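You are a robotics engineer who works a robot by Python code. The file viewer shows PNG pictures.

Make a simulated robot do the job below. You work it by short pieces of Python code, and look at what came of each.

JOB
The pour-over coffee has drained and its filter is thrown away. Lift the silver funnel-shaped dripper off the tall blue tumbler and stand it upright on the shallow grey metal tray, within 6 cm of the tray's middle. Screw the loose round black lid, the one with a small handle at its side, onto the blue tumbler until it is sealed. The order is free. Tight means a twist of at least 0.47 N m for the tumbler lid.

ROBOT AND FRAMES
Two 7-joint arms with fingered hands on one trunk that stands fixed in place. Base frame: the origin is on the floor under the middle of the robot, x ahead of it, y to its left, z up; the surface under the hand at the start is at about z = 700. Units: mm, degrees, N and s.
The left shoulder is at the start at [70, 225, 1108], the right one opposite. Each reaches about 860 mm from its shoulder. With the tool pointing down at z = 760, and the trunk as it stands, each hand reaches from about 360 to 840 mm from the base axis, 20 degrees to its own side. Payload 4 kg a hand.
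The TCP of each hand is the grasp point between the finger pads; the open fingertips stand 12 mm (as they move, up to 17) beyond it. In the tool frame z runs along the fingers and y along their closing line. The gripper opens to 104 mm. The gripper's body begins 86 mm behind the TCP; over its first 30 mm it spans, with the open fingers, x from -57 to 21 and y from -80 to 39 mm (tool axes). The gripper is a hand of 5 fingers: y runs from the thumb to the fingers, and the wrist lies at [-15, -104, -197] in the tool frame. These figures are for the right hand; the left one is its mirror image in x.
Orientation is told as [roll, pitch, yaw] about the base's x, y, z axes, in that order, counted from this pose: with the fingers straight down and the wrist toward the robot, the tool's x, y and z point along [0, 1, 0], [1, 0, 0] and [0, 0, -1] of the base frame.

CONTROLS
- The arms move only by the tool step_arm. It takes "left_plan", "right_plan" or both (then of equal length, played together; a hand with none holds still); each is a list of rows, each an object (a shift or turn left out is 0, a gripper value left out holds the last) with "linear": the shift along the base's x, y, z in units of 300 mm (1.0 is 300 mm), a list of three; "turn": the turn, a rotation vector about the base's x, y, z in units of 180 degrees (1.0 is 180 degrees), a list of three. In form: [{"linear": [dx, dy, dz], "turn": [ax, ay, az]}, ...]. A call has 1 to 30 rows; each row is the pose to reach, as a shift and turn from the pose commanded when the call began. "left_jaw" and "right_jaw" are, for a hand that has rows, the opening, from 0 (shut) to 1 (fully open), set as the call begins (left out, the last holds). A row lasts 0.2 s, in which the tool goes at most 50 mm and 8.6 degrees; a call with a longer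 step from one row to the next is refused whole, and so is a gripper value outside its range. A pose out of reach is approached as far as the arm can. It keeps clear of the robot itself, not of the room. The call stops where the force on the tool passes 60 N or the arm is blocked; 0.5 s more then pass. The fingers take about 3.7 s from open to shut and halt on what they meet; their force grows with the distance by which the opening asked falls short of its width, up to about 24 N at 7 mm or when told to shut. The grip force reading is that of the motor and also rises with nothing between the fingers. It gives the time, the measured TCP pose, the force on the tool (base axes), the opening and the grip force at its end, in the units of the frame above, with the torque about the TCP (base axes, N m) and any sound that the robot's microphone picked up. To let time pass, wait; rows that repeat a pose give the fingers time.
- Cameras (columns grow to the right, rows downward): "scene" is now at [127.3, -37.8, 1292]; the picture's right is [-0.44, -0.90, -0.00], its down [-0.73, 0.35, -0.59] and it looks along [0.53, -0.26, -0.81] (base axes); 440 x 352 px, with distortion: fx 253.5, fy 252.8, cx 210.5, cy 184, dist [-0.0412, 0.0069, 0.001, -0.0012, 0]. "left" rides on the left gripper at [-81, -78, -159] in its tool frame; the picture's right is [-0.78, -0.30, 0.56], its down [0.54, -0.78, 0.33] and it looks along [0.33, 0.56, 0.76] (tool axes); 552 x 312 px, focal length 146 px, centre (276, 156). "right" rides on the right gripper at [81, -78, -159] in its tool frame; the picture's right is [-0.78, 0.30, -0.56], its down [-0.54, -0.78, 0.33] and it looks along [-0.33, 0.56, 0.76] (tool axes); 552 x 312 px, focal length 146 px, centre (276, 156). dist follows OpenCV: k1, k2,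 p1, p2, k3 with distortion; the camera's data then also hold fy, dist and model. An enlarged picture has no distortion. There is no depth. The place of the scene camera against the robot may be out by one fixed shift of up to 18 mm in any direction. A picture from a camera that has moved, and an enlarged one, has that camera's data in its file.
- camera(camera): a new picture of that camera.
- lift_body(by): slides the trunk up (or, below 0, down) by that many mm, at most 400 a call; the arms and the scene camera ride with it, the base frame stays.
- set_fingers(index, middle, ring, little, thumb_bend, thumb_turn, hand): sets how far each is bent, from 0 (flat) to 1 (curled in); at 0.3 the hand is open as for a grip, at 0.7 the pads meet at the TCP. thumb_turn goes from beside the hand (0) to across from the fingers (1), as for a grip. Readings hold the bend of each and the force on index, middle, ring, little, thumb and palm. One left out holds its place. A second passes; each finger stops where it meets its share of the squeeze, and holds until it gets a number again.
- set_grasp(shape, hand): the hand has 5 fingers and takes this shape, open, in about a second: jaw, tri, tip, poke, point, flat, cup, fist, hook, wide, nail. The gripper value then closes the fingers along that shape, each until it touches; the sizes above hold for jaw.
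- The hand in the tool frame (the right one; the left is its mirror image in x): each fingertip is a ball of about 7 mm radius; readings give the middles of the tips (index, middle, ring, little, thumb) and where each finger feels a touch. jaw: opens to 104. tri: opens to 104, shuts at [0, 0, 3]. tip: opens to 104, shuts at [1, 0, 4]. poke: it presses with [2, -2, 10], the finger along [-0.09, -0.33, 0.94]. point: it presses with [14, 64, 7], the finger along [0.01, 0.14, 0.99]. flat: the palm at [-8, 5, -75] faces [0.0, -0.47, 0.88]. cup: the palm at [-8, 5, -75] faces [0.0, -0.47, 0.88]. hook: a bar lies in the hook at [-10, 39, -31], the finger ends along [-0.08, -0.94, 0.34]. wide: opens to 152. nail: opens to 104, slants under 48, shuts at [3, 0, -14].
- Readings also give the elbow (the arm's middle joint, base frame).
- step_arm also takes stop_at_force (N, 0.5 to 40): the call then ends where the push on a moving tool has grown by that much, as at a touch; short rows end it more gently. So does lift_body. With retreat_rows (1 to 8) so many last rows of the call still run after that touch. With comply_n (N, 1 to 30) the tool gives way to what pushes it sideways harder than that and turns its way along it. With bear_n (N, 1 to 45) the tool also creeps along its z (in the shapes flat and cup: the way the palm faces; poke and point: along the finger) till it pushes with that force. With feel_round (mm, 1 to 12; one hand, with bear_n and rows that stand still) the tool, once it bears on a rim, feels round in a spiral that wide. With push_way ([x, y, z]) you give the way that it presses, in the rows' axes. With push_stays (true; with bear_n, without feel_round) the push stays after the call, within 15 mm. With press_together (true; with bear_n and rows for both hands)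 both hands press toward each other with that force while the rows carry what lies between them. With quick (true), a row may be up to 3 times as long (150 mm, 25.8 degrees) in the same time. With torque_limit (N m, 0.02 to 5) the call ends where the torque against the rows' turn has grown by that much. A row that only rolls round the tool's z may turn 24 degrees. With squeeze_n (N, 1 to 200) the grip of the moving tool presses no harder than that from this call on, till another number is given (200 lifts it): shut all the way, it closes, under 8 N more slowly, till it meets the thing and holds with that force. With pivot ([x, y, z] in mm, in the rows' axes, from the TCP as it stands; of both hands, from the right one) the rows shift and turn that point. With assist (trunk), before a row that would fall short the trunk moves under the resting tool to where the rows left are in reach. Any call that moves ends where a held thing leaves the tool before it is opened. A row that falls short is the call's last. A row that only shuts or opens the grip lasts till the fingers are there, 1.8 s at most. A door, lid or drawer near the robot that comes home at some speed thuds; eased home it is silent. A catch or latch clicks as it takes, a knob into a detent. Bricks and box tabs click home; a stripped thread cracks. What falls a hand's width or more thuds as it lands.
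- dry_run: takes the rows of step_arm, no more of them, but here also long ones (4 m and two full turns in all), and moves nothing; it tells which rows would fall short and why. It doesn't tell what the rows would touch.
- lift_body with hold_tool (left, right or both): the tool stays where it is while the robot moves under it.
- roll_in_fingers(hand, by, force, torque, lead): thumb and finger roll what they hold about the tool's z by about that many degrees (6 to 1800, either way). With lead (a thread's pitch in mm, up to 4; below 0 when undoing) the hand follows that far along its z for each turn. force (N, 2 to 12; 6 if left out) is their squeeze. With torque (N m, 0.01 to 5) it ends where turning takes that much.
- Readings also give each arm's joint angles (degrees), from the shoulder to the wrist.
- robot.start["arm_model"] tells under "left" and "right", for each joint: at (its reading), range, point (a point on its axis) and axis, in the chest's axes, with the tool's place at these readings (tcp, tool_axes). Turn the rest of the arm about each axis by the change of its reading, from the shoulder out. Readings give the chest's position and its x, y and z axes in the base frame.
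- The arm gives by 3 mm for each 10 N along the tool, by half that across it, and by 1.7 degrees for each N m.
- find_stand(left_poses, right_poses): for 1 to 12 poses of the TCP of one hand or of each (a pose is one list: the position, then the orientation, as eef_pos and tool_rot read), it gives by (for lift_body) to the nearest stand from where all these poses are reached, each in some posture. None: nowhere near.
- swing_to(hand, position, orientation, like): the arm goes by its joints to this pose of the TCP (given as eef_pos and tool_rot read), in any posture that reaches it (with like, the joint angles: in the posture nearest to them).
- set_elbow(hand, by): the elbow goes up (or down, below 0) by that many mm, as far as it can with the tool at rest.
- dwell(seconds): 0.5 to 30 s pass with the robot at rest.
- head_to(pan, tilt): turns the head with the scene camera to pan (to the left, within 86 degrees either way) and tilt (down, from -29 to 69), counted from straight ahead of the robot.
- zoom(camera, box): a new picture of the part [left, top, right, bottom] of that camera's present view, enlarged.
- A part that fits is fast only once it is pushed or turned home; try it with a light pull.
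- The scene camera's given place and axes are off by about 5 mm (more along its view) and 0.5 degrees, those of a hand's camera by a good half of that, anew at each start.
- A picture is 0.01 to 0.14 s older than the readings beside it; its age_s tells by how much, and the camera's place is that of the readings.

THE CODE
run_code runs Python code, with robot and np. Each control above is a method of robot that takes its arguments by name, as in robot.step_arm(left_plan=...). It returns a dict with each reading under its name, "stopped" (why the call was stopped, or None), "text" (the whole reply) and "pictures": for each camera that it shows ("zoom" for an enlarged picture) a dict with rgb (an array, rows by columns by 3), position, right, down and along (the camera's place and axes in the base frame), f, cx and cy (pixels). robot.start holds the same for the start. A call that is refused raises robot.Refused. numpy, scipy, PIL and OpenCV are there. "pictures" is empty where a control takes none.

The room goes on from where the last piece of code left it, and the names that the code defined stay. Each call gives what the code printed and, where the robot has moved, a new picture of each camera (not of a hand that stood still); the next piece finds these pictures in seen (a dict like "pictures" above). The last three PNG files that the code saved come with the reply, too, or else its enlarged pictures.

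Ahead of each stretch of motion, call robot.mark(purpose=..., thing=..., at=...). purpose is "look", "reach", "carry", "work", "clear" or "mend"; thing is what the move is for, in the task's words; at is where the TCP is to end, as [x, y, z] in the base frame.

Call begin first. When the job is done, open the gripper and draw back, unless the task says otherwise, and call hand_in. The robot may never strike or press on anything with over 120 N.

Request:
begin()

```text
The code runs in /workdir/runs/start0.
clock: 0.0
left_eef_pos: [610.7, -10.5, 1155.2]
left_tool_rot: [-0.1, -0.1, 0.0]
left_contact_force: [0.2, -0.4, 0.2]
left_moment: [-0.02, -0.05, -0.02]
left_gripper_width: 103.5
left_gripper_force: 0.2
left_shape: jaw
left_bend: [0.3, 0.3, 0.3, 0.3, 0.3, 0.97]
left_finger forces: [0.0, 0.1, 0.0, 0.1, 0.0, 0.0]
left_fingertips: [[-6.3, 58.5, 2.8], [11.0, 58.6, 3.7], [27.9, 59.7, -0.3], [43.3, 57.1, -19.4], [0.1, -59.3, 1.2]]
left_joint angles: [90.4, -4.4, -37.6, 70.3, 30.0, -115.2, 41.4]
left_elbow: [401.3, 186.1, 1128.5]
right_eef_pos: [322.8, -422.2, 1056.0]
right_tool_rot: [0.1, 0.1, 0.0]
right_contact_force: [0.3, -0.8, 0.5]
right_moment: [0.01, -0.03, -0.04]
right_gripper_width: 103.6
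right_gripper_force: 0.2
right_shape: jaw
right_bend: [0.3, 0.3, 0.3, 0.3, 0.3, 0.97]
right_finger forces: [0.0, 0.0, 0.0, 0.0, 0.1, 0.0]
right_fingertips: [[5.2, 58.3, 2.8], [-11.0, 59.3, 4.5], [-28.1, 58.5, 0.1], [-42.7, 57.0, -19.1], [0.0, -59.5, 1.3]]
right_joint angles: [-9.7, 68.7, 62.9, 132.4, 88.5, -110.1, 24.4]
right_elbow: [61.3, -538.2, 1002.9]
trunk travel left (down, up): [-603.0, 337.0]
chest position: [-0.2, 0.0, 1106.0]
chest axes: [[1.0, 0.0002, -0.0002], [-0.0002, 1.0, 0.0002], [0.0002, -0.0002, 1.0]]
head pan, tilt: [-26.0, 54.0]
at 0 s; pictures: scene, right, left
```

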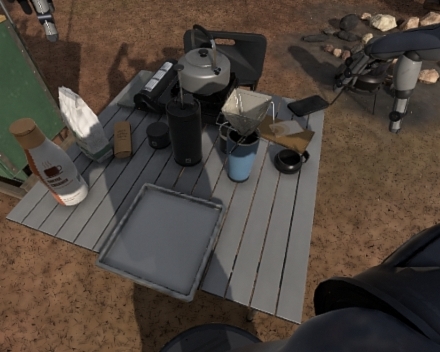

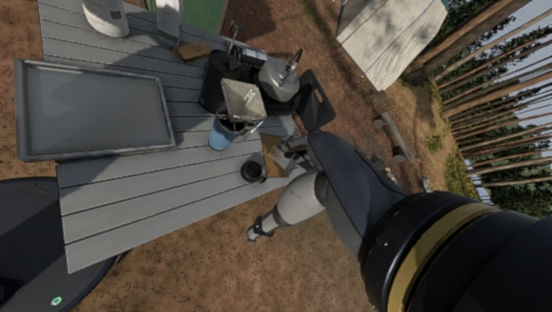

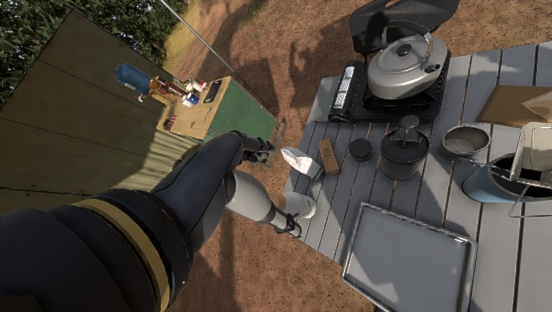

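```python
import numpy as np, json
from PIL import Image
print(robot.start.keys())
for k,p in robot.start['pictures'].items():
    print(k,{a:(np.round(b,4).tolist() if a!='rgb' and not isinstance(b,str) else None) for a,b in p.items()})
print(robot.start['arm_model'])
z1=robot.zoom(camera='scene',box=[205,80,325,190])
z2=robot.zoom(camera='scene',box=[260,130,320,190])
z3=robot.zoom(camera='right',box=[190,65,290,195])
for z in (z1,z2,z3):
    p=z['pictures']['zoom']; print(p['rgb'].shape,{a:b for a,b in p.items() if a!='rgb'})
```

```text
dict_keys(['stopped', 'text', 'clock', 'left_eef_pos', 'left_tool_rot', 'left_contact_force', 'left_moment', 'left_gripper_width', 'left_gripper_force', 'left_shape', 'left_bend', 'left_finger forces', 'left_fingertips', 'left_joint angles', 'left_elbow', 'right_eef_pos', 'right_tool_rot', 'right_contact_force', 'right_moment', 'right_gripper_width', 'right_gripper_force', 'right_shape', 'right_bend', 'right_finger forces', 'right_fingertips', 'right_joint angles', 'right_elbow', 'trunk travel left (down, up)', 'chest position', 'chest axes', 'head pan, tilt', 'pictures', 'arm_model'])
scene {'position': [127.3, -37.8, 1292.0], 'right': [-0.4382, -0.8989, -0.0001], 'down': [-0.7273, 0.3546, -0.5876], 'along': [0.5282, -0.2574, -0.8091], 'f': 253.5, 'cx': 210.5, 'cy': 184.0, 'fy': 252.8, 'dist': [-0.0412, 0.0069, 0.001, -0.0012, 0.0], 'model': None, 'age_s': 0.042, 'rgb': None}
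right {'position': [242.0, -341.0, 1214.4], 'right': [0.296, -0.7755, 0.5576], 'down': [-0.7763, -0.5355, -0.3327], 'along': [0.5566, -0.3343, -0.7606], 'f': 146.5, 'cx': 276.0, 'cy': 156.0, 'age_s': 0.045, 'rgb': None}
left {'position': [533.4, -91.1, 1313.1], 'right': [-0.2958, -0.7761, -0.5569], 'down': [-0.7774, 0.5345, -0.3318], 'along': [0.5551, 0.3348, -0.7614], 'f': 146.5, 'cx': 276.0, 'cy': 156.0, 'age_s': 0.028, 'rgb': None}
{'left': {'at': [90.39, -4.44, -37.59, 70.26, 30.01, -115.17, 41.42], 'range': [[-66.0, 170.0], [-23.0, 147.0], [-147.0, 147.0], [2.0, 144.0], [-164.0, 164.0], [-115.0, 115.0], [-172.0, 172.0]], 'point': [[69.8, 155.2, 0.0], [69.8, 225.2, 0.0], [168.5, 217.6, 0.7], [397.8, 187.5, 18.2], [445.4, 130.8, 87.1], [505.9, 4.6, 244.8], [539.0, 4.7, 200.9]], 'axis': [[0.0, -1.0, 0.0002], [-0.0069, 0.0002, 1.0], [-0.997, 0.0775, -0.0069], [-0.0572, -0.7902, -0.6102], [-0.2871, 0.5984, -0.748], [-0.5277, -0.7505, -0.3979], [-0.6015, -0.0006, 0.7989]], 'slides': [False, False, False, False, False, False, False], 'tcp': [610.3, -10.3, 47.5], 'tool_axes': [[-0.001, 1.0, 0.0], [1.0, 0.001, -0.0004], [-0.0004, 0.0, -1.0]]}, 'right': {'at': [-9.68, 68.67, 62.86, 132.38, 88.49, -110.07, 24.43], 'range': [[-66.0, 170.0], [-23.0, 147.0], [-147.0, 147.0], [2.0, 144.0], [-164.0, 164.0], [-115.0, 115.0], [-172.0, 172.0]], 'point': [[69.8, -154.8, 0.1], [69.8, -224.8, 0.1], [63.8, -317.0, -35.4], [61.4, -538.7, -103.3], [115.7, -518.2, -20.4], [216.1, -436.2, 145.8], [249.2, -436.2, 101.9]], 'axis': [[0.0, -1.0, 0.0002], [-0.9858, 0.0, 0.168], [-0.0611, -0.9316, -0.3584], [-0.8059, -0.1658, 0.5684], [0.4763, 0.3889, 0.7886], [0.3305, -0.9103, 0.2493], [0.6019, -0.0001, -0.7986]], 'slides': [False, False, False, False, False, False, False], 'tcp': [320.6, -421.3,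 -51.4], 'tool_axes': [[-0.0002, 1.0, -0.0004], [1.0, 0.0002, 0.0001], [0.0001, -0.0004, -1.0]]}}
(351, 440, 3) {'position': array([ 127.3,  -37.8, 1292. ]), 'right': array([-4.382e-01, -8.989e-01, -1.000e-04]), 'down': array([-0.7273,  0.3546, -0.5876]), 'along': array([ 0.5282, -0.2574, -0.8091]), 'f': 792.1, 'cx': 46.4, 'cy': 331.7, 'age_s': 0.042}
(351, 440, 3) {'position': array([ 127.3,  -37.8, 1292. ]), 'right': array([-4.382e-01, -8.989e-01, -1.000e-04]), 'down': array([-0.7273,  0.3546, -0.5876]), 'along': array([ 0.5282, -0.2574, -0.8091]), 'f': 1461.2, 'cx': -242.5, 'cy': 315.7, 'age_s': 0.042}
(312, 552, 3) {'position': array([ 242. , -341. , 1214.4]), 'right': array([ 0.296 , -0.7755,  0.5576]), 'down': array([-0.7763, -0.5355, -0.3327]), 'along': array([ 0.5566, -0.3343, -0.7606]), 'f': 351.6, 'cx': 362.4, 'cy': 218.4, 'age_s': 0.045}
at 0 s; pictures: 002_zoom.png, 003_zoom.png, 004_zoom.png
```

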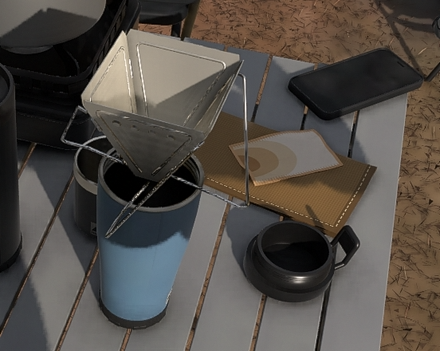

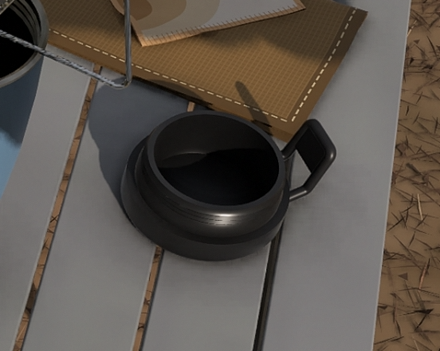

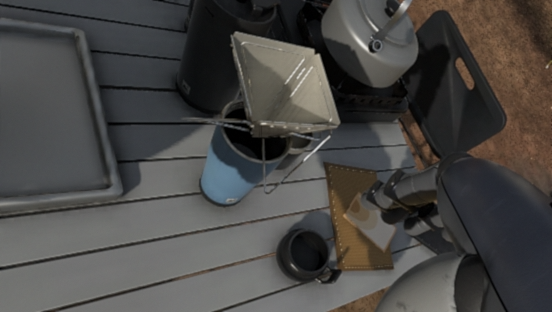

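```python
import cv2
def Z(cam,box,name,scale=2.5):
    r=robot.zoom(camera=cam,box=box); p=r['pictures']['zoom']
    im=Image.fromarray(np.asarray(p['rgb']).astype(np.uint8)); im=im.resize((int(im.width*scale),int(im.height*scale)),Image.LANCZOS)
    a=np.asarray(im).astype(float)/255; a=a**0.7
    Image.fromarray((a*255).astype(np.uint8)).save(name+'.png')
    q=dict(p); q['f']=p['f']*scale; q['cx']=(p['cx']+0.5)*scale-0.5; q['cy']=(p['cy']+0.5)*scale-0.5; q['rgb']=(a*255).astype(np.uint8)
    V[name]=q
    return q
V={}
Z('scene',[210,85,290,150],'s_drip')
Z('scene',[268,142,314,180],'s_lid')
Z('right',[205,72,275,157],'r_drip',2)
```

```text
at 0 s; pictures: s_drip.png, s_lid.png, r_drip.png
```

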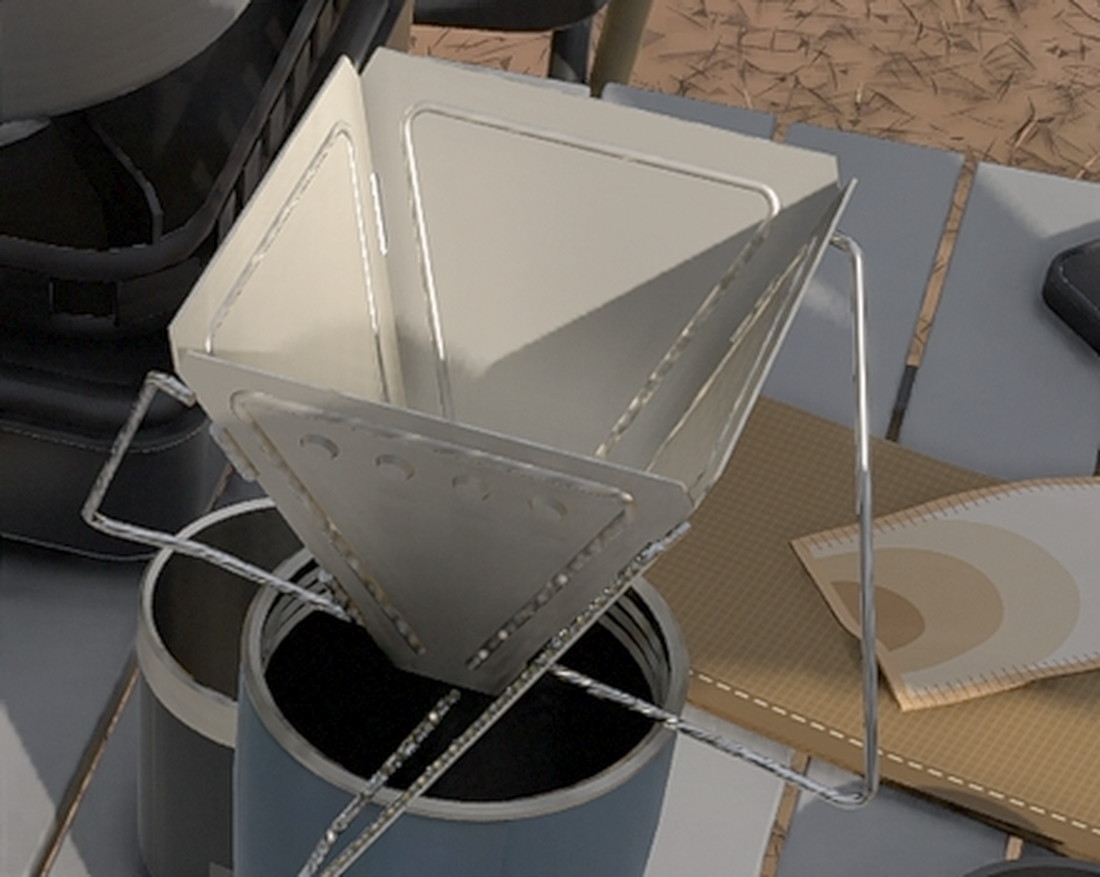

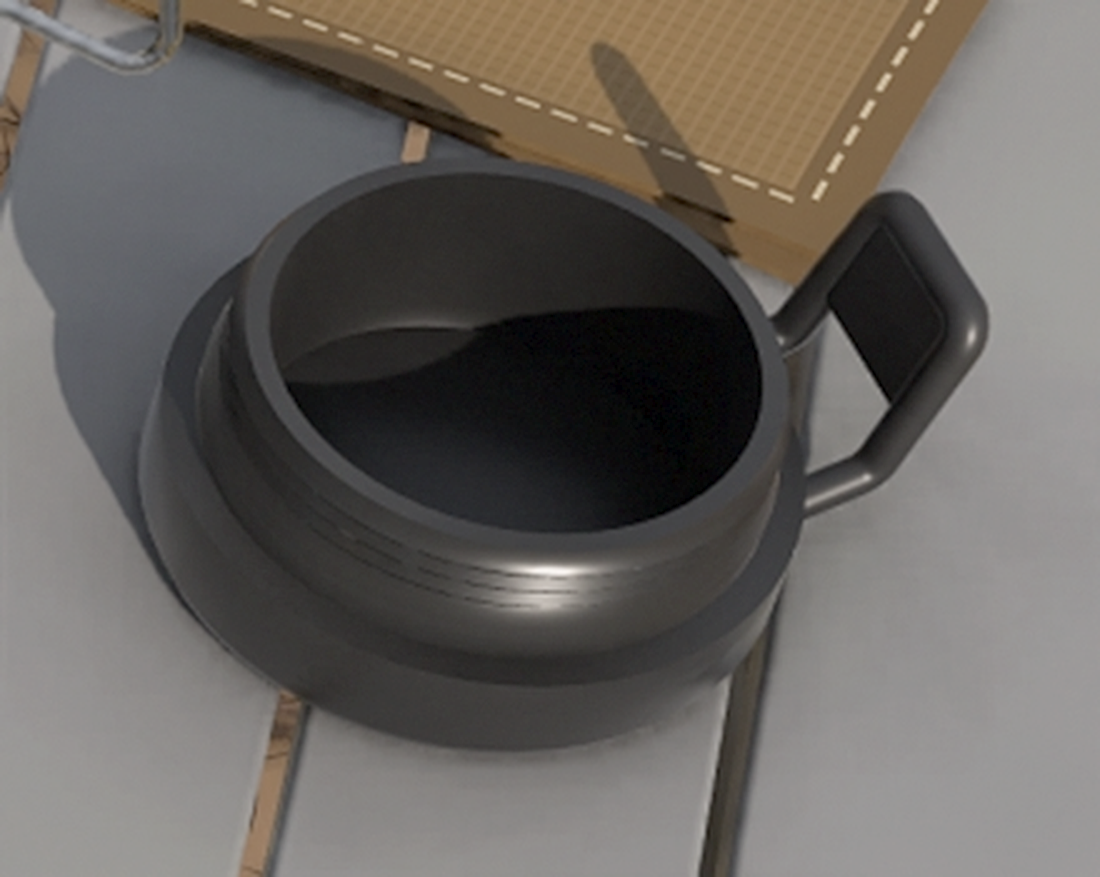

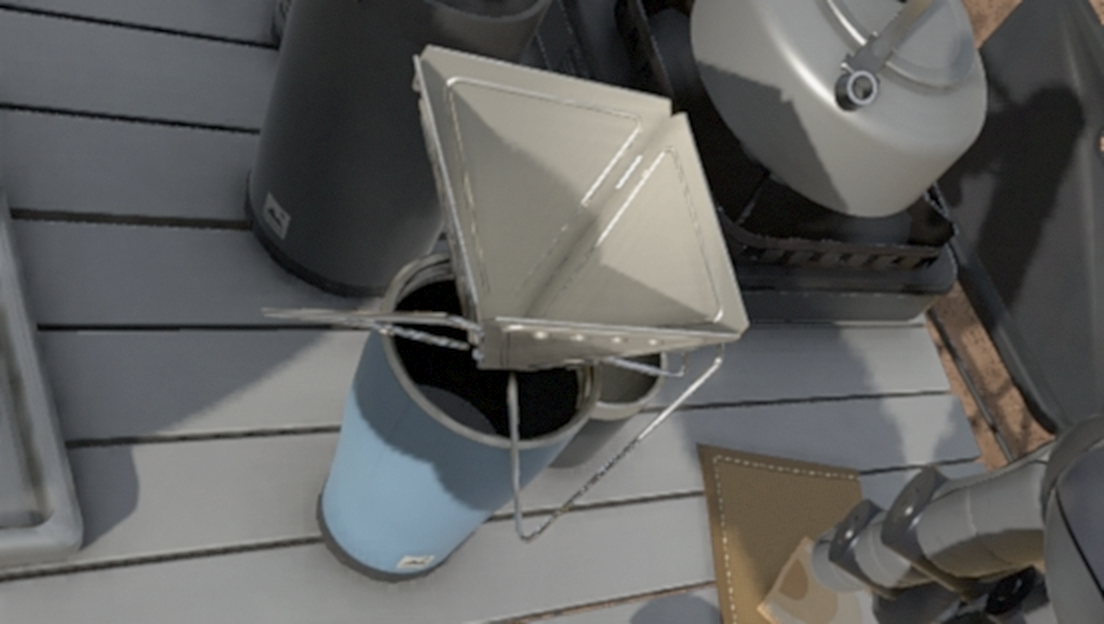

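```python
Z('left',[450,110,552,230],'l_drip',2)
Z('right',[232,156,278,188],'r_lid',2)
Z('scene',[205,110,295,190],'s_tum')
for k,q in V.items(): print(k,q['f'],q['cx'],q['cy'],q['rgb'].shape)
```

```text
s_drip 3344.75 22.75 1327.5 (877, 1100, 3)
s_lid 5762.25 -1292.25 968.5 (877, 1100, 3)
r_drip 1075.6 816.7 617.1 (624, 1104, 3)
l_drip 761.8 -330.7 239.7 (624, 1104, 3)
r_lid 2856.8 962.1 0.5 (624, 1104, 3)
s_tum 2741.75 118.75 811.75 (877, 1100, 3)
at 0 s; pictures: l_drip.png, r_lid.png, s_tum.png
```

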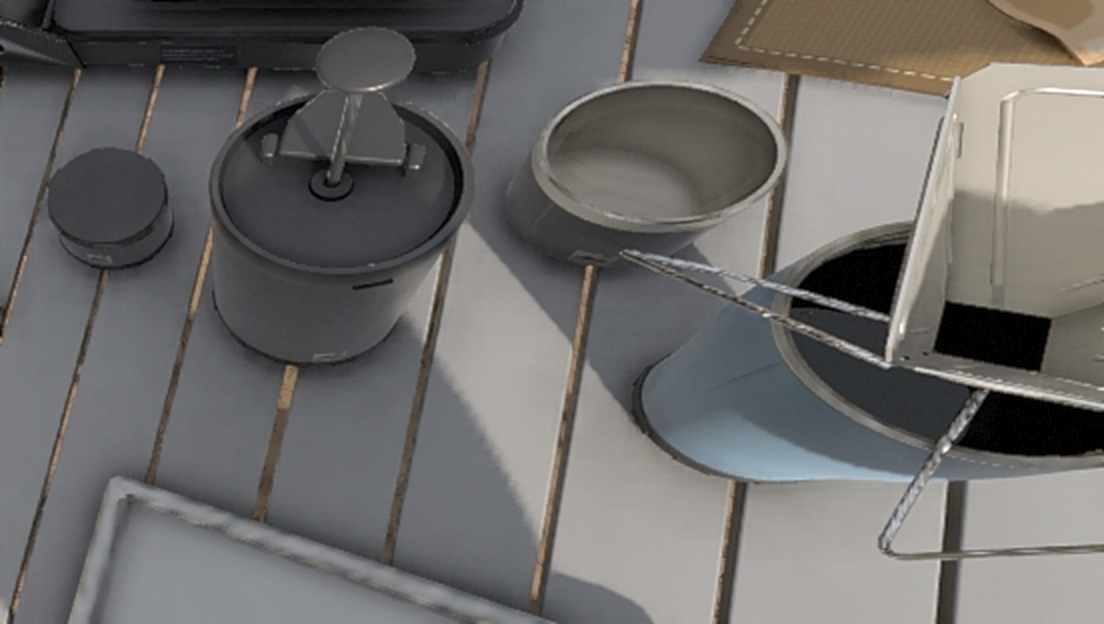

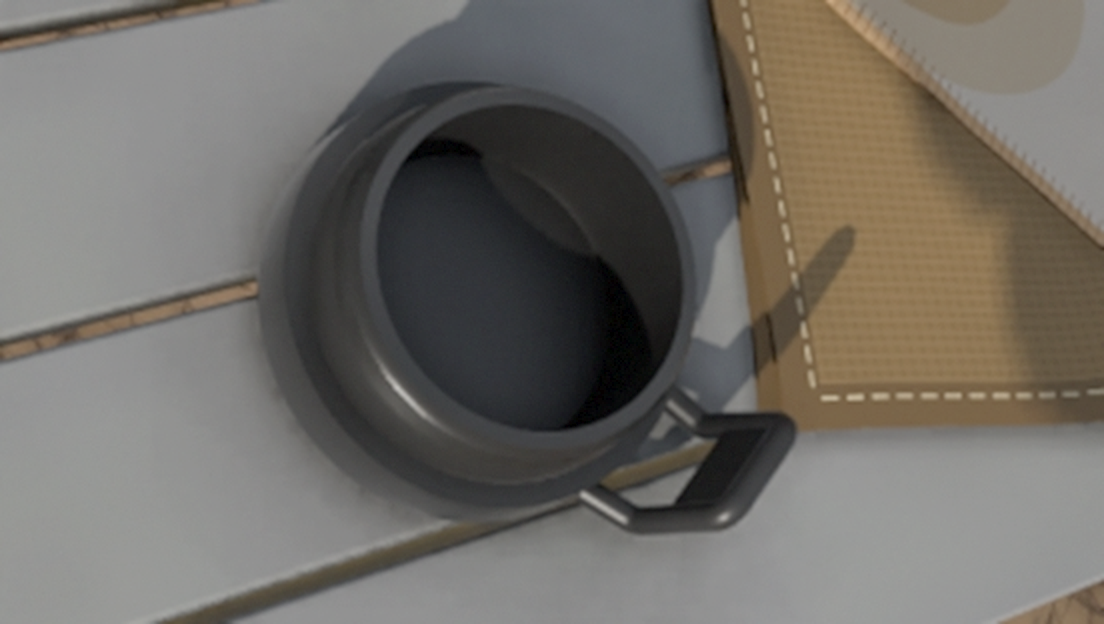

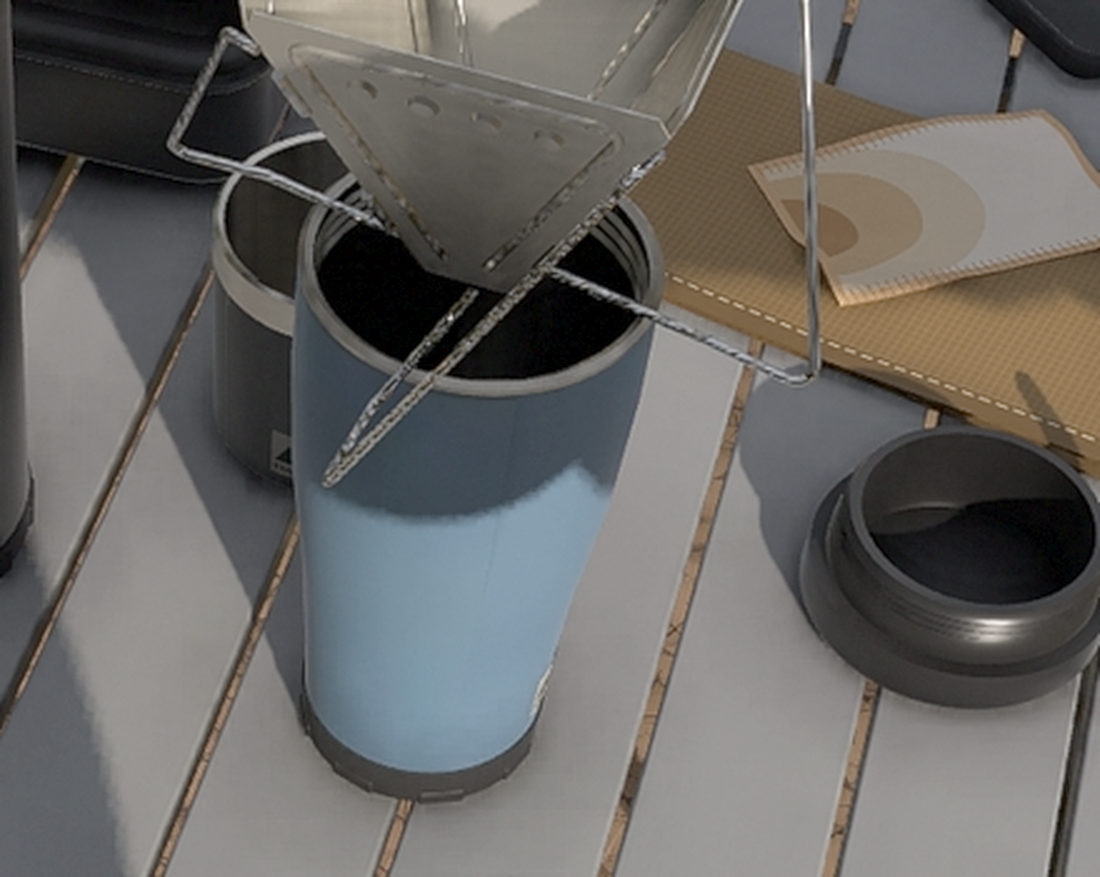

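```python
from scipy.optimize import least_squares
from scipy.spatial.transform import Rotation as Rot
def ray(q,u,v):
    if isinstance(q,str): q=V[q]
    if 'dist' in q and q['dist'] is not None:
        K=np.array([[q['f'],0,q['cx']],[0,q.get('fy',q['f']),q['cy']],[0,0,1]])
        x,y=cv2.undistortPoints(np.array([[[u,v]]],float),K,np.array(q['dist']))[0,0]
    else: x=(u-q['cx'])/q['f']; y=(v-q['cy'])/q['f']
    d=np.array(q['along'])+x*np.array(q['right'])+y*np.array(q['down'])
    return np.array(q['position'],float),d/np.linalg.norm(d)
def proj(q,P):
    if isinstance(q,str): q=V[q]
    D=np.atleast_2d(P)-np.array(q['position'])
    z=D@np.array(q['along']); x=D@np.array(q['right'])/z; y=D@np.array(q['down'])/z
    return np.stack([q['cx']+q['f']*x,q['cy']+q['f']*y],-1)
def onz(q,u,v,z):
    o,d=ray(q,u,v); return o+d*(z-o[2])/d[2]
def tri(*obs):
    A=np.zeros((3,3));b=np.zeros(3);R=[ray(*o) for o in obs]
    for o,d in R:
        M=np.eye(3)-np.outer(d,d);A+=M;b+=M@o
    P=np.linalg.solve(A,b)
    return np.round(P,1),[round(float(np.linalg.norm(np.cross(P-o,d))),1) for o,d in R]
np.set_printoptions(suppress=True,precision=2,linewidth=160)
print('far-left corner',tri(('s_drip',362,70),('r_drip',672,112),('l_drip',955,80)))
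print('near-left corner',tri(('s_drip',180,350),('r_drip',420,60),('l_drip',890,358)))
print('near-right',tri(('s_drip',692,500),('r_drip',487,325)))
print('far-right',tri(('s_drip',842,185),('r_drip',745,330)))
print('foot near',tri(('s_tum',328,484),('r_drip',265,313),('l_drip',884,548)))
print('foot right',tri(('s_tum',812,380),('r_drip',525,538)))
print('foot left',tri(('s_tum',173,147),('l_drip',622,254)))
print('wallet corner',tri(('s_lid',808,202),('r_lid',815,398)))
print('wallet corner',tri(('s_lid',808,202),('r_lid',815,398)))
print('lid handle top a',tri(('s_lid',897,205),('r_lid',783,424)))
print('lid handle top b',tri(('s_lid',972,325),('r_lid',725,517)))
print('lid handle bend b',tri(('s_lid',870,475),('r_lid',632,520)))
print('handle shadow tip',tri(('s_lid',600,45),('r_lid',852,229)))
```

```text
far-left corner (array([ 583.7, -331.6,  944.9]), [7.7, 5.0, 4.2])
near-left corner (array([ 525.5, -264.1,  945.2]), [6.2, 3.1, 4.7])
near-right (array([ 468.2, -324.8,  930.1]), [1.9, 1.9])
far-right (array([ 531.9, -396.3,  931.1]), [5.1, 5.1])
foot near (array([ 474.6, -261.2,  855.8]), [5.5, 2.2, 5.5])
foot right (array([ 462.8, -376.7,  843.3]), [2.0, 2.0])
foot left (array([ 587.4, -282. ,  852.7]), [5.5, 5.5])
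wallet corner (array([ 531.3, -587.1,  656.9]), [0.2, 0.2])
wallet corner (array([ 531.3, -587.1,  656.9]), [0.2, 0.2])
lid handle top a (array([ 502.1, -565.8,  694.2]), [0.3, 0.3])
lid handle top b (array([ 478.3, -561.2,  693.5]), [0.9, 0.9])
lid handle bend b (array([ 477.7, -552.2,  667.5]), [0.2, 0.2])
handle shadow tip (array([ 575.3, -581.5,  654.3]), [1.1, 1.1])
at 0 s; pictures: none, as the robot has not moved
```

```python
Z('scene',[90,175,240,305],'s_tray')
Z('right',[5,50,190,170],'r_tray',2)
Z('left',[335,190,490,312],'l_tray',2)
```

```text
at 0 s; pictures: s_tray.png, r_tray.png, l_tray.png
```

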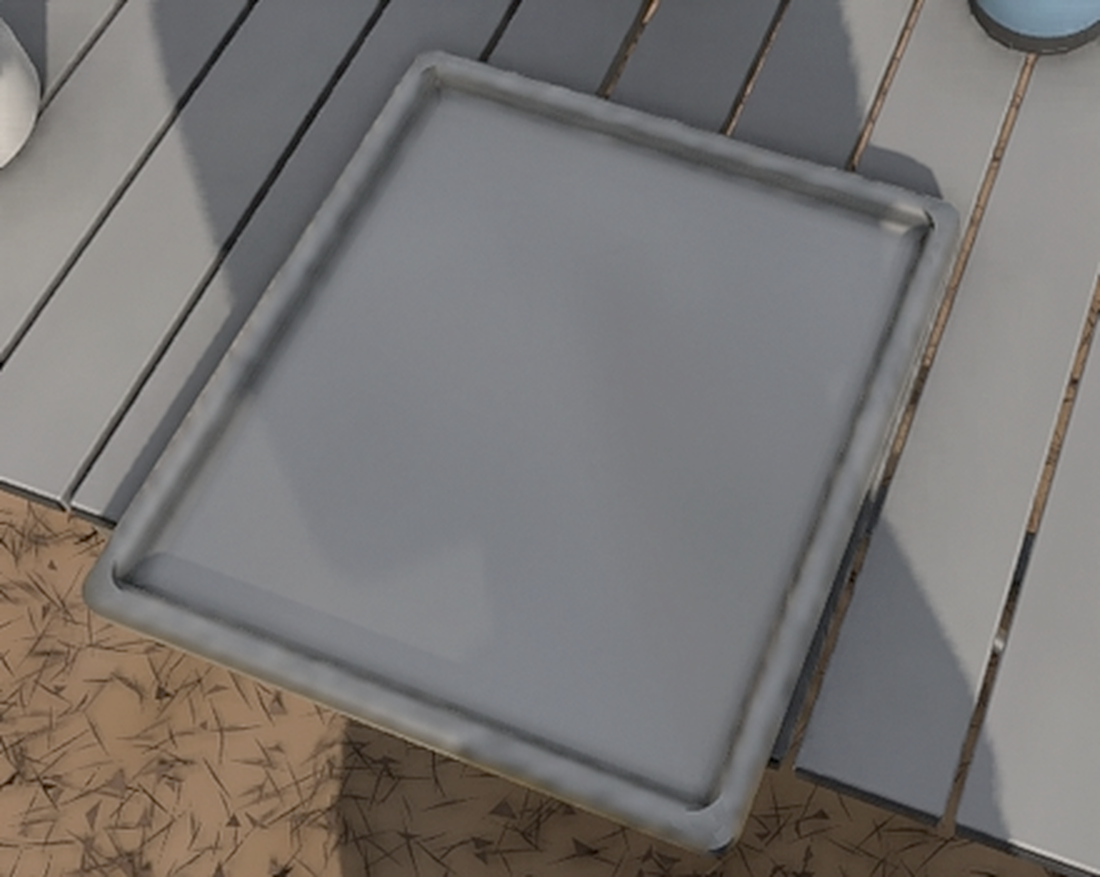

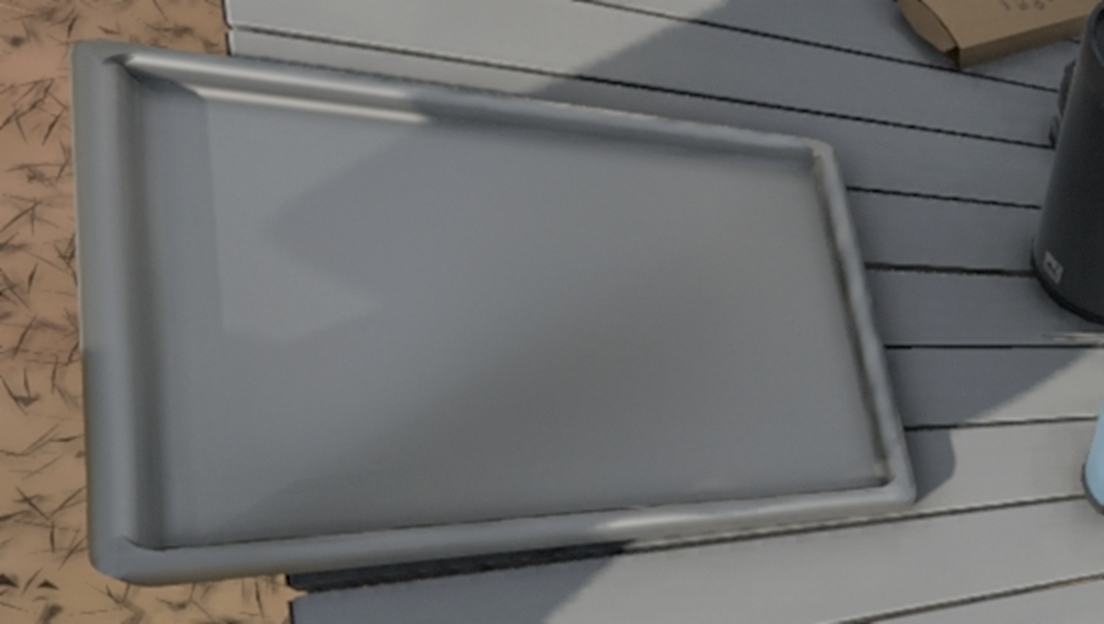

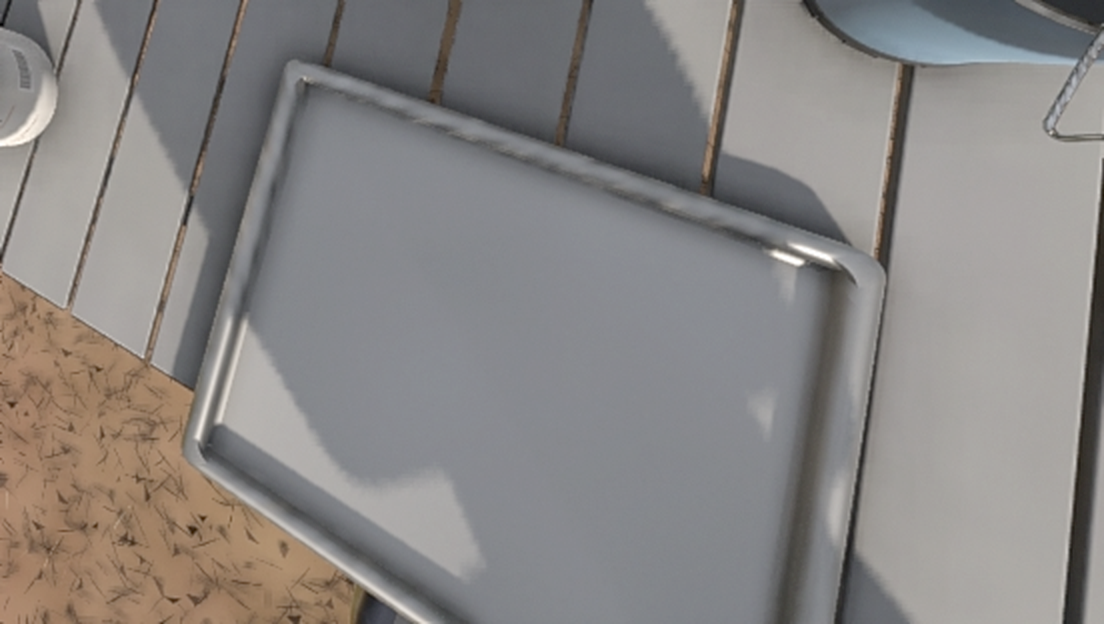

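```python
pts={
'FL':[('s_drip',362,70),('r_drip',672,112),('l_drip',955,80)],
'NL':[('s_drip',180,350),('r_drip',420,60),('l_drip',890,358)],
'NR':[('s_drip',692,500),('r_drip',487,325)],
'FR':[('s_drip',842,185),('r_drip',745,330)],
'fn':[('s_tum',328,484),('r_drip',265,313),('l_drip',884,548),('l_tray',1047,131)],
'fr':[('s_tum',812,380),('r_drip',525,538)],
'fl':[('s_tum',173,147),('l_drip',622,254)],
'wal':[('s_lid',808,202),('r_lid',815,398)],
'ha':[('s_lid',897,205),('r_lid',783,424)],
'hb':[('s_lid',972,325),('r_lid',725,517)],
'hc':[('s_lid',870,475),('r_lid',632,520)],
'T_sh':[('s_lid',600,45),('r_lid',852,229)],
'tFL':[('s_tray',434,68),('r_tray',815,153),('l_tray',303,77)],
'tFR':[('s_tray',930,217),('r_tray',890,481),('l_tray',850,273)],
'tNL':[('s_tray',117,583),('r_tray',122,58),('l_tray',203,453)],
'tNR':[('s_tray',712,806),('r_tray',138,545)],
'shadow1':[('s_tray',478,533),('r_tray',378,302),('l_tray',442,468)],
'shadow2':[('s_tray',152,553),('r_tray',205,97),('l_tray',220,424)],
'T1':[('s_tray',68,502),('r_tray',229,28),('l_tray',148,360)],
'T2':[('s_tray',787,765),('r_tray',292,593)],
}
camof=lambda n:n[0]
names=list(pts)
P0=np.array([tri(*pts[n])[0] for n in names])
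def adj(q,c):
    q=dict(q);R=Rot.from_rotvec(np.radians(c[3:6])).as_matrix()
    q['position']=np.array(q['position'])+c[:3]
    for a in('right','down','along'): q[a]=R@np.array(q[a])
    return q
def res(x):
    C={'s':x[0:6],'r':x[6:12],'l':x[12:18]};P=x[18:].reshape(-1,3);r=[]
    for n,p in zip(names,P):
        for (v,u,w) in pts[n]:
            o,d=ray(adj(V[v],C[v[0]]),u,w); r+=list(np.cross(p-o,d)/0.8)
    r+=list(x[0:3]/12)+list(x[3:6]/0.4)
    for k in(6,12): r+=list(x[k:k+3]/2.5)+list(x[k+3:k+6]/0.25)
    return np.array(r)
s=least_squares(res,np.r_[np.zeros(18),P0.ravel()],loss='soft_l1')
print(s.x[:18].reshape(3,6),np.abs(s.fun).max())
C={'s':s.x[0:6],'r':s.x[6:12],'l':s.x[12:18]}
for n,p in zip(names,s.x[18:].reshape(-1,3)): print(n,p)
```

```text
[[-1.7  -2.63 10.6  -0.21 -0.17 -0.29]
 [ 1.73 -0.14 -2.3  -0.03  0.   -0.01]
 [-1.6   0.26  1.6   0.02  0.18  0.03]] 2.796784651935642
FL [ 579.5  -332.84  952.39]
NL [ 522.34 -266.2   952.52]
NR [ 458.21 -325.81  947.27]
FR [ 515.55 -392.55  951.2 ]
fn [ 471.92 -263.24  864.67]
fr [ 450.98 -374.32  866.6 ]
fl [ 582.56 -281.61  867.26]
wal [ 508.48 -566.5   702.26]
ha [ 481.51 -546.95  736.53]
hb [ 459.81 -543.23  734.89]
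hc [ 460.23 -535.94  708.66]
T_sh [ 549.62 -561.48  699.72]
tFL [588.21 -66.23 715.68]
tFR [ 424.97 -222.92  720.2 ]
tNL [422.78 103.43 715.49]
tNR [260.49 -55.51 719.38]
shadow1 [387.41 -15.13 704.12]
shadow2 [431.99  89.89 703.8 ]
T1 [471.01 118.85 695.3 ]
T2 [266.41 -84.67 694.27]
at 0 s; pictures: none, as the robot has not moved
```

```python
V0={k:dict(v) for k,v in V.items()}
for k in V: V[k]=adj(V0[k],C[k[0]])
PT=dict(zip(names,s.x[18:].reshape(-1,3)))
def circ(c,r,n=90):
    t=np.linspace(0,2*np.pi,n); return np.c_[c[0]+r*np.cos(t),c[1]+r*np.sin(t),np.full(n,c[2])]
def fitc(obs,x0,zfix=None):
    def f(x):
        z=x[2] if zfix is None else zfix
        return [np.linalg.norm(onz(v,u,w,z)[:2]-x[:2])-x[3] for v,L in obs.items() for (u,w) in L]
    s=least_squares(f,x0); return s.x,np.abs(s.fun).max()
def over(v,curves,name=None):
    im=V[v]['rgb'].copy()
    cols=[(255,0,0),(0,255,0),(0,128,255),(255,255,0),(255,0,255),(0,255,255)]
    for i,c in enumerate(curves):
        p=proj(v,c)
        if len(p)==1: cv2.circle(im,tuple(int(a) for a in p[0]),4,cols[i%6],1)
        else: cv2.polylines(im,[np.round(p*8).astype(np.int32)],False,cols[i%6],1,cv2.LINE_AA,3)
    Image.fromarray(im).save((name or 'o_'+v)+'.png')
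rim=fitc({'s_drip':[(241,640),(258,722),(330,785),(480,820),(600,795),(668,735),(689,660),(660,595),(275,570)],
 'r_drip':[(381,320),(395,372),(440,420),(530,448),(585,420),(400,275),(430,256)],
 'l_drip':[(771,320),(800,380),(900,440),(1050,467),(810,258),(900,224)]},[515,-330,865,40]); print('rim outer',rim)
rimi=fitc({'s_drip':[(260,640),(275,712),(340,768),(480,800),(590,776),(650,725),(668,660),(640,598)],
 'r_drip':[(392,320),(405,368),(445,410),(530,438),(578,412)],
 'l_drip':[(788,322),(812,375),(905,430),(1050,456),(820,267),(900,234)]},[515,-330,865,36]); print('rim inner',rimi)
lt=fitc({'s_lid':[(270,320),(300,430),(400,505),(560,535),(700,495),(762,385),(720,275),(600,195),(470,172),(330,215)],
 'r_lid':[(377,250),(400,340),(470,412),(550,431),(640,395),(682,290),(640,180),(560,115),(500,104),(420,145)]},[460,-500,735,28]); print('lid top inner',lt)
lto=fitc({'s_lid':[(246,320),(280,438),(390,522),(560,553),(715,508),(787,385),(738,265),(610,180),(470,156),(310,205)],
 'r_lid':[(360,250),(385,348),(462,428),(550,448),(652,406),(697,290),(653,170),(568,100),(500,87),(408,132)]},[460,-500,735,28]); print('lid top outer',lto)
lb=fitc({'s_lid':[(162,400),(190,515),(290,620),(420,675),(550,686),(680,655),(775,580),(806,480),(200,300)],
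 'r_lid':[(284,270),(305,370),(380,460),(500,505),(580,490),(330,150),(420,92)]},[460,-500,715,40]); print('lid band top',lb)
lbb=fitc({'s_lid':[(140,480),(175,590),(280,690),(400,738),(520,750),(650,725),(745,660)],
 'r_lid':[(259,290),(280,385),(350,475),(450,518),(285,190)]},[460,-500,700,40]); print('lid band bottom',lbb)
tb=fitc({'s_tum':[(301,720),(335,772),(400,798),(470,792),(525,755)],'r_drip':[(317,510),(335,553),(380,580),(420,578)],'l_drip':[(633,400),(660,447),(720,478),(645,370)]},[515,-330,700,33]); print('tum base',tb)
over('s_lid',[circ(a[0][:3],a[0][3]) for a in(lt,lto,lb,lbb)])
over('s_tum',[circ(a[0][:3],a[0][3]) for a in(rim,rimi,tb)])
```

```text
rim outer (array([ 516.82, -328.48,  864.77,   42.28]), np.float64(1.333000484706261))
rim inner (array([ 516.78, -328.03,  865.9 ,   38.48]), np.float64(1.167701672598966))
lid top inner (array([ 485.63, -488.51,  731.19,   32.52]), np.float64(1.4950653188809184))
lid top outer (array([ 485.67, -488.46,  731.28,   35.82]), np.float64(1.3508121225430472))
lid band top (array([ 486.4 , -489.13,  711.44,   42.92]), np.float64(0.9122463571231947))
lid band bottom (array([ 486.66, -489.32,  698.22,   43.41]), np.float64(0.6059781042114025))
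tum base (array([ 516.5 , -328.74,  700.37,   32.69]), np.float64(1.1912455867538725))
at 0 s; pictures: o_s_lid.png, o_s_tum.png
```

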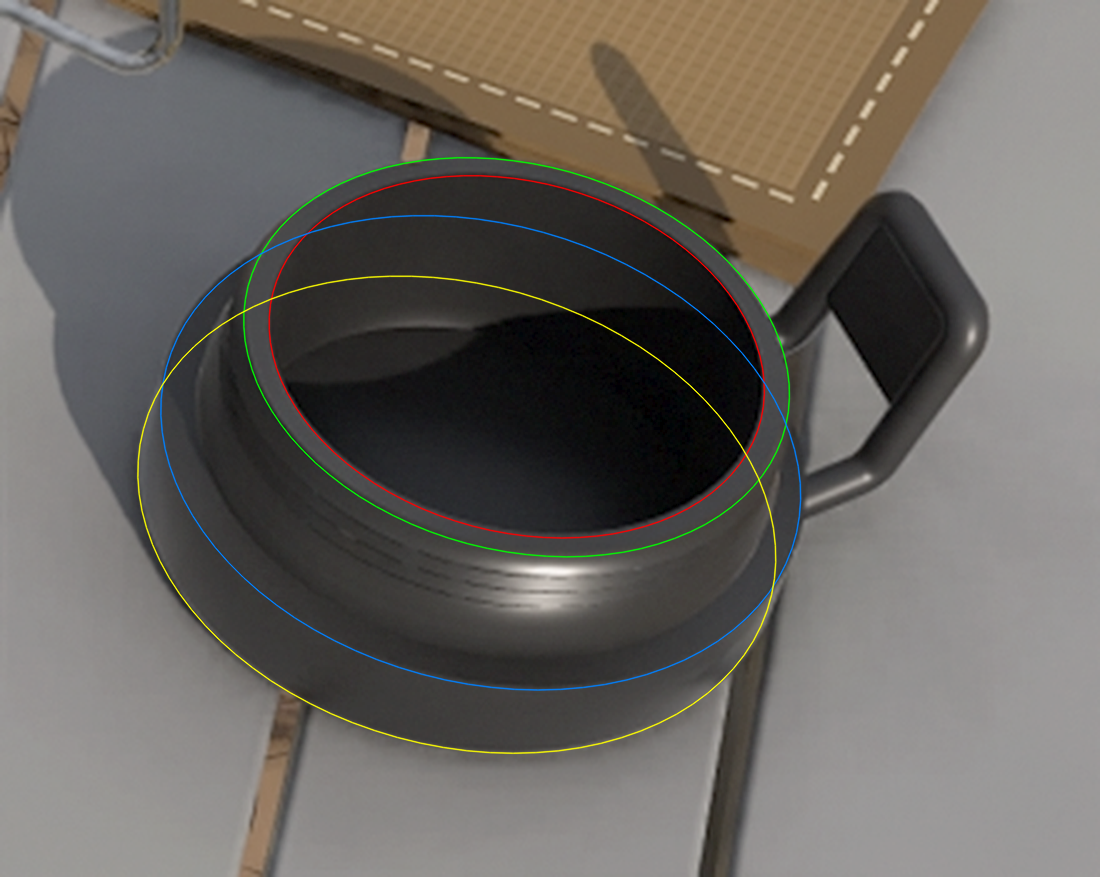

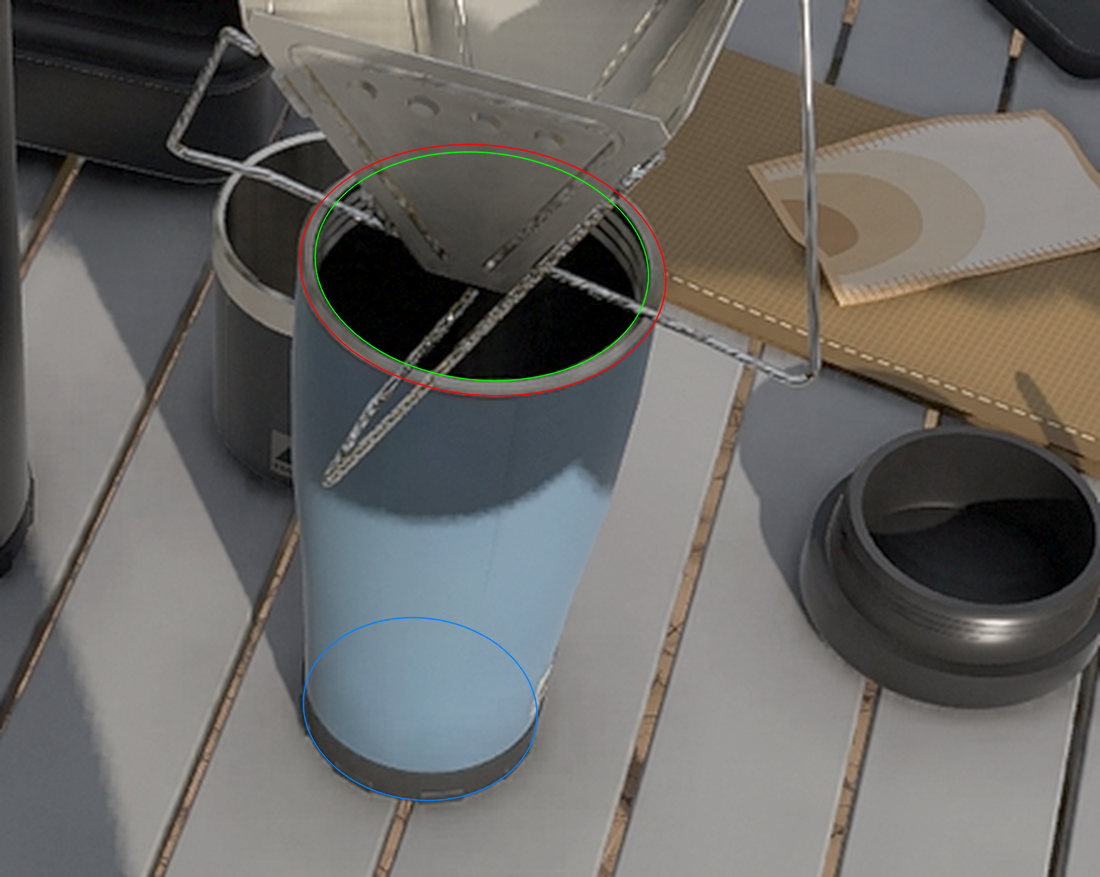

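```python
def ZC(cam,box,name,scale=2.5):
    q=Z(cam,box,name,scale); V0[name]=dict(q); V[name]=adj(q,C[cam[0]]); return V[name]
ZC('scene',[130,20,290,175],'s_far')
ZC('right',[170,10,340,160],'r_far',2)
AM=robot.start['arm_model']
R0=np.array([[0,1,0],[1,0,0],[0,0,-1]],float).T
def rpy2R(r): return Rot.from_euler('xyz',r,degrees=True).as_matrix()@R0
def R2rpy(R): return Rot.from_matrix(R@R0.T).as_euler('xyz',degrees=True)
def fk(h,q,chest=(0,0,1107.5),full=False):
    m=AM[h];R=np.eye(3);t=np.zeros(3);P=[];A=[]
    for i in range(7):
        p=R@np.array(m['point'][i])+t;a=R@np.array(m['axis'][i]);a/=np.linalg.norm(a);P.append(p+chest);A.append(a)
        Ri=Rot.from_rotvec(a*np.radians(q[i]-m['at'][i])).as_matrix()
        R=Ri@R;t=Ri@(t-p)+p
    T=R@np.array(m['tcp'])+t+chest;Rt=R@np.array(m['tool_axes']).T
    return (T,Rt,np.array(P),np.array(A)) if full else (T,Rt)
def ik(h,p,R,q0,chest=(0,0,1107.5),it=60,center=0.0):
    rg=np.array(AM[h]['range']);q=np.array(q0,float);mid=rg.mean(1);hw=(rg[:,1]-rg[:,0])/2
    for k in range(it):
        T,Rt,P,A=fk(h,q,chest,True)
        e=np.r_[(p-T)/200,Rot.from_matrix(R@Rt.T).as_rotvec()]
        J=np.r_[np.cross(A,T-P).T/200,A.T]
        Ji=J.T@np.linalg.inv(J@J.T+1e-3*np.eye(6));dq=Ji@e
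        if center and k<it-8:
            g=-center*((q-mid)/hw)**5; dq+=(np.eye(7)-Ji@J)@g
        dq*=min(1,0.3/max(1e-9,np.abs(dq).max()))
        q=np.clip(q+np.degrees(dq),rg[:,0],rg[:,1])
        if not center and np.abs(e).max()<1e-3:break
    T,Rt,P,A=fk(h,q,chest,True)
    return q,np.linalg.norm(p-T),np.degrees(np.linalg.norm(Rot.from_matrix(R@Rt.T).as_rotvec())),P
qL=np.array(robot.start['left_joint angles']);qR=np.array(robot.start['right_joint angles'])
TUM=np.array([516.8,-328.4,865.])
for h,q0,y0 in(('right',qR,0),('left',qL,-50)):
  for sgn in(1,-1):
    q=q0
    for d in range(0,200 if h=='right' else 70,20):
        y=y0+sgn*d
        q,e,a,P=ik(h,TUM+[0,0,10],rpy2R([0,0,y]),q,center=0.2)
        print(h,y,np.round(q),round(e,1),round(a,1),np.round(P[3]))
```

```text
right 0 [-40. 122.  19. 118.  60. -36.  71.] 0.0 0.0 [ 200. -501. 1235.]
right 20 [-38. 120.  17. 113.  84. -24.  29.] 0.0 0.0 [ 189. -508. 1228.]
right 40 [-45. 115.  26. 105. 118. -30. -23.] 0.0 0.0 [ 186. -520. 1199.]
right 60 [-54. 116.  35.  97. 137. -42. -58.] 0.0 0.0 [ 203. -518. 1185.]
right 80 [-61. 120.  41.  87. 146. -56. -81.] 0.0 0.0 [ 231. -504. 1181.]
right 100 [ -66.  126.   44.   78.  150.  -70. -100.] 0.0 0.0 [ 263. -484. 1178.]
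right 120 [ -66.  134.   41.   70.  153.  -82. -118.] 11.7 1.3 [ 294. -453. 1191.]
right 140 [ -66.  141.   39.   65.  151.  -91. -135.] 23.2 2.6 [ 317. -424. 1201.]
right 160 [ -66.  146.   38.   64.  145.  -97. -150.] 28.7 3.3 [ 332. -400. 1207.]
right 180 [ -66.  147.   39.   66.  136. -100. -163.] 28.0 3.6 [ 335. -394. 1209.]
right 0 [-40. 122.  19. 118.  60. -36.  71.] 0.0 0.0 [ 200. -501. 1235.]
right -20 [-44. 126.  25. 120.  56. -51.  96.] 0.0 0.0 [ 223. -486. 1240.]
right -40 [-49. 132.  30. 118.  61. -64. 114.] 0.0 0.0 [ 253. -464. 1244.]
right -60 [-53. 138.  34. 114.  71. -75. 128.] 0.0 0.0 [ 281. -439. 1245.]
right -80 [-56. 143.  37. 106.  83. -82. 141.] 0.0 0.0 [ 304. -415. 1244.]
right -100 [-59. 147.  38.  98.  95. -88. 151.] 0.3 0.1 [ 321. -394. 1239.]
right -120 [-63. 147.  41.  88. 105. -94. 162.] 7.2 1.3 [ 330. -393. 1221.]
right -140 [-66. 147.  41.  79. 116. -98. 172.] 14.0 2.3 [ 335. -393. 1209.]
right -160 [-64. 147.  30.  72. 134. -94. 172.] 35.6 8.1 [ 331. -396. 1217.]
right -180 [-61. 147.  14.  69. 156. -89. 172.] 57.3 14.4 [ 324. -400. 1226.]
left -50 [ 82. -23. -85.  46.  63. -58.  28.] 60.4 4.8 [ 363.   78. 1068.]
left -30 [ 83. -23. -87.  47.  52. -66.  53.] 97.3 7.7 [ 364.   78. 1071.]
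left -10 [ 83. -23. -88.  43.  47. -77.  73.] 157.0 12.7 [ 364.   78. 1073.]
left 10 [ 84. -23. -89.  41.  46. -90.  91.] 202.9 16.7 [ 364.   78. 1075.]
left -50 [ 82. -23. -85.  46.  63. -58.  28.] 60.4 4.8 [ 363.   78. 1068.]
left -70 [ 82. -23. -83.  38.  80. -54.  -5.] 64.7 5.1 [ 363.   78. 1069.]
left -90 [ 82. -23. -77.  20.  96. -61. -42.] 148.3 11.9 [ 364.   78. 1073.]
left -110 [ 84. -23. -66.   9.  96. -73. -68.] 194.5 16.3 [ 366.   79. 1084.]
at 0 s; pictures: s_far.png, r_far.png
```

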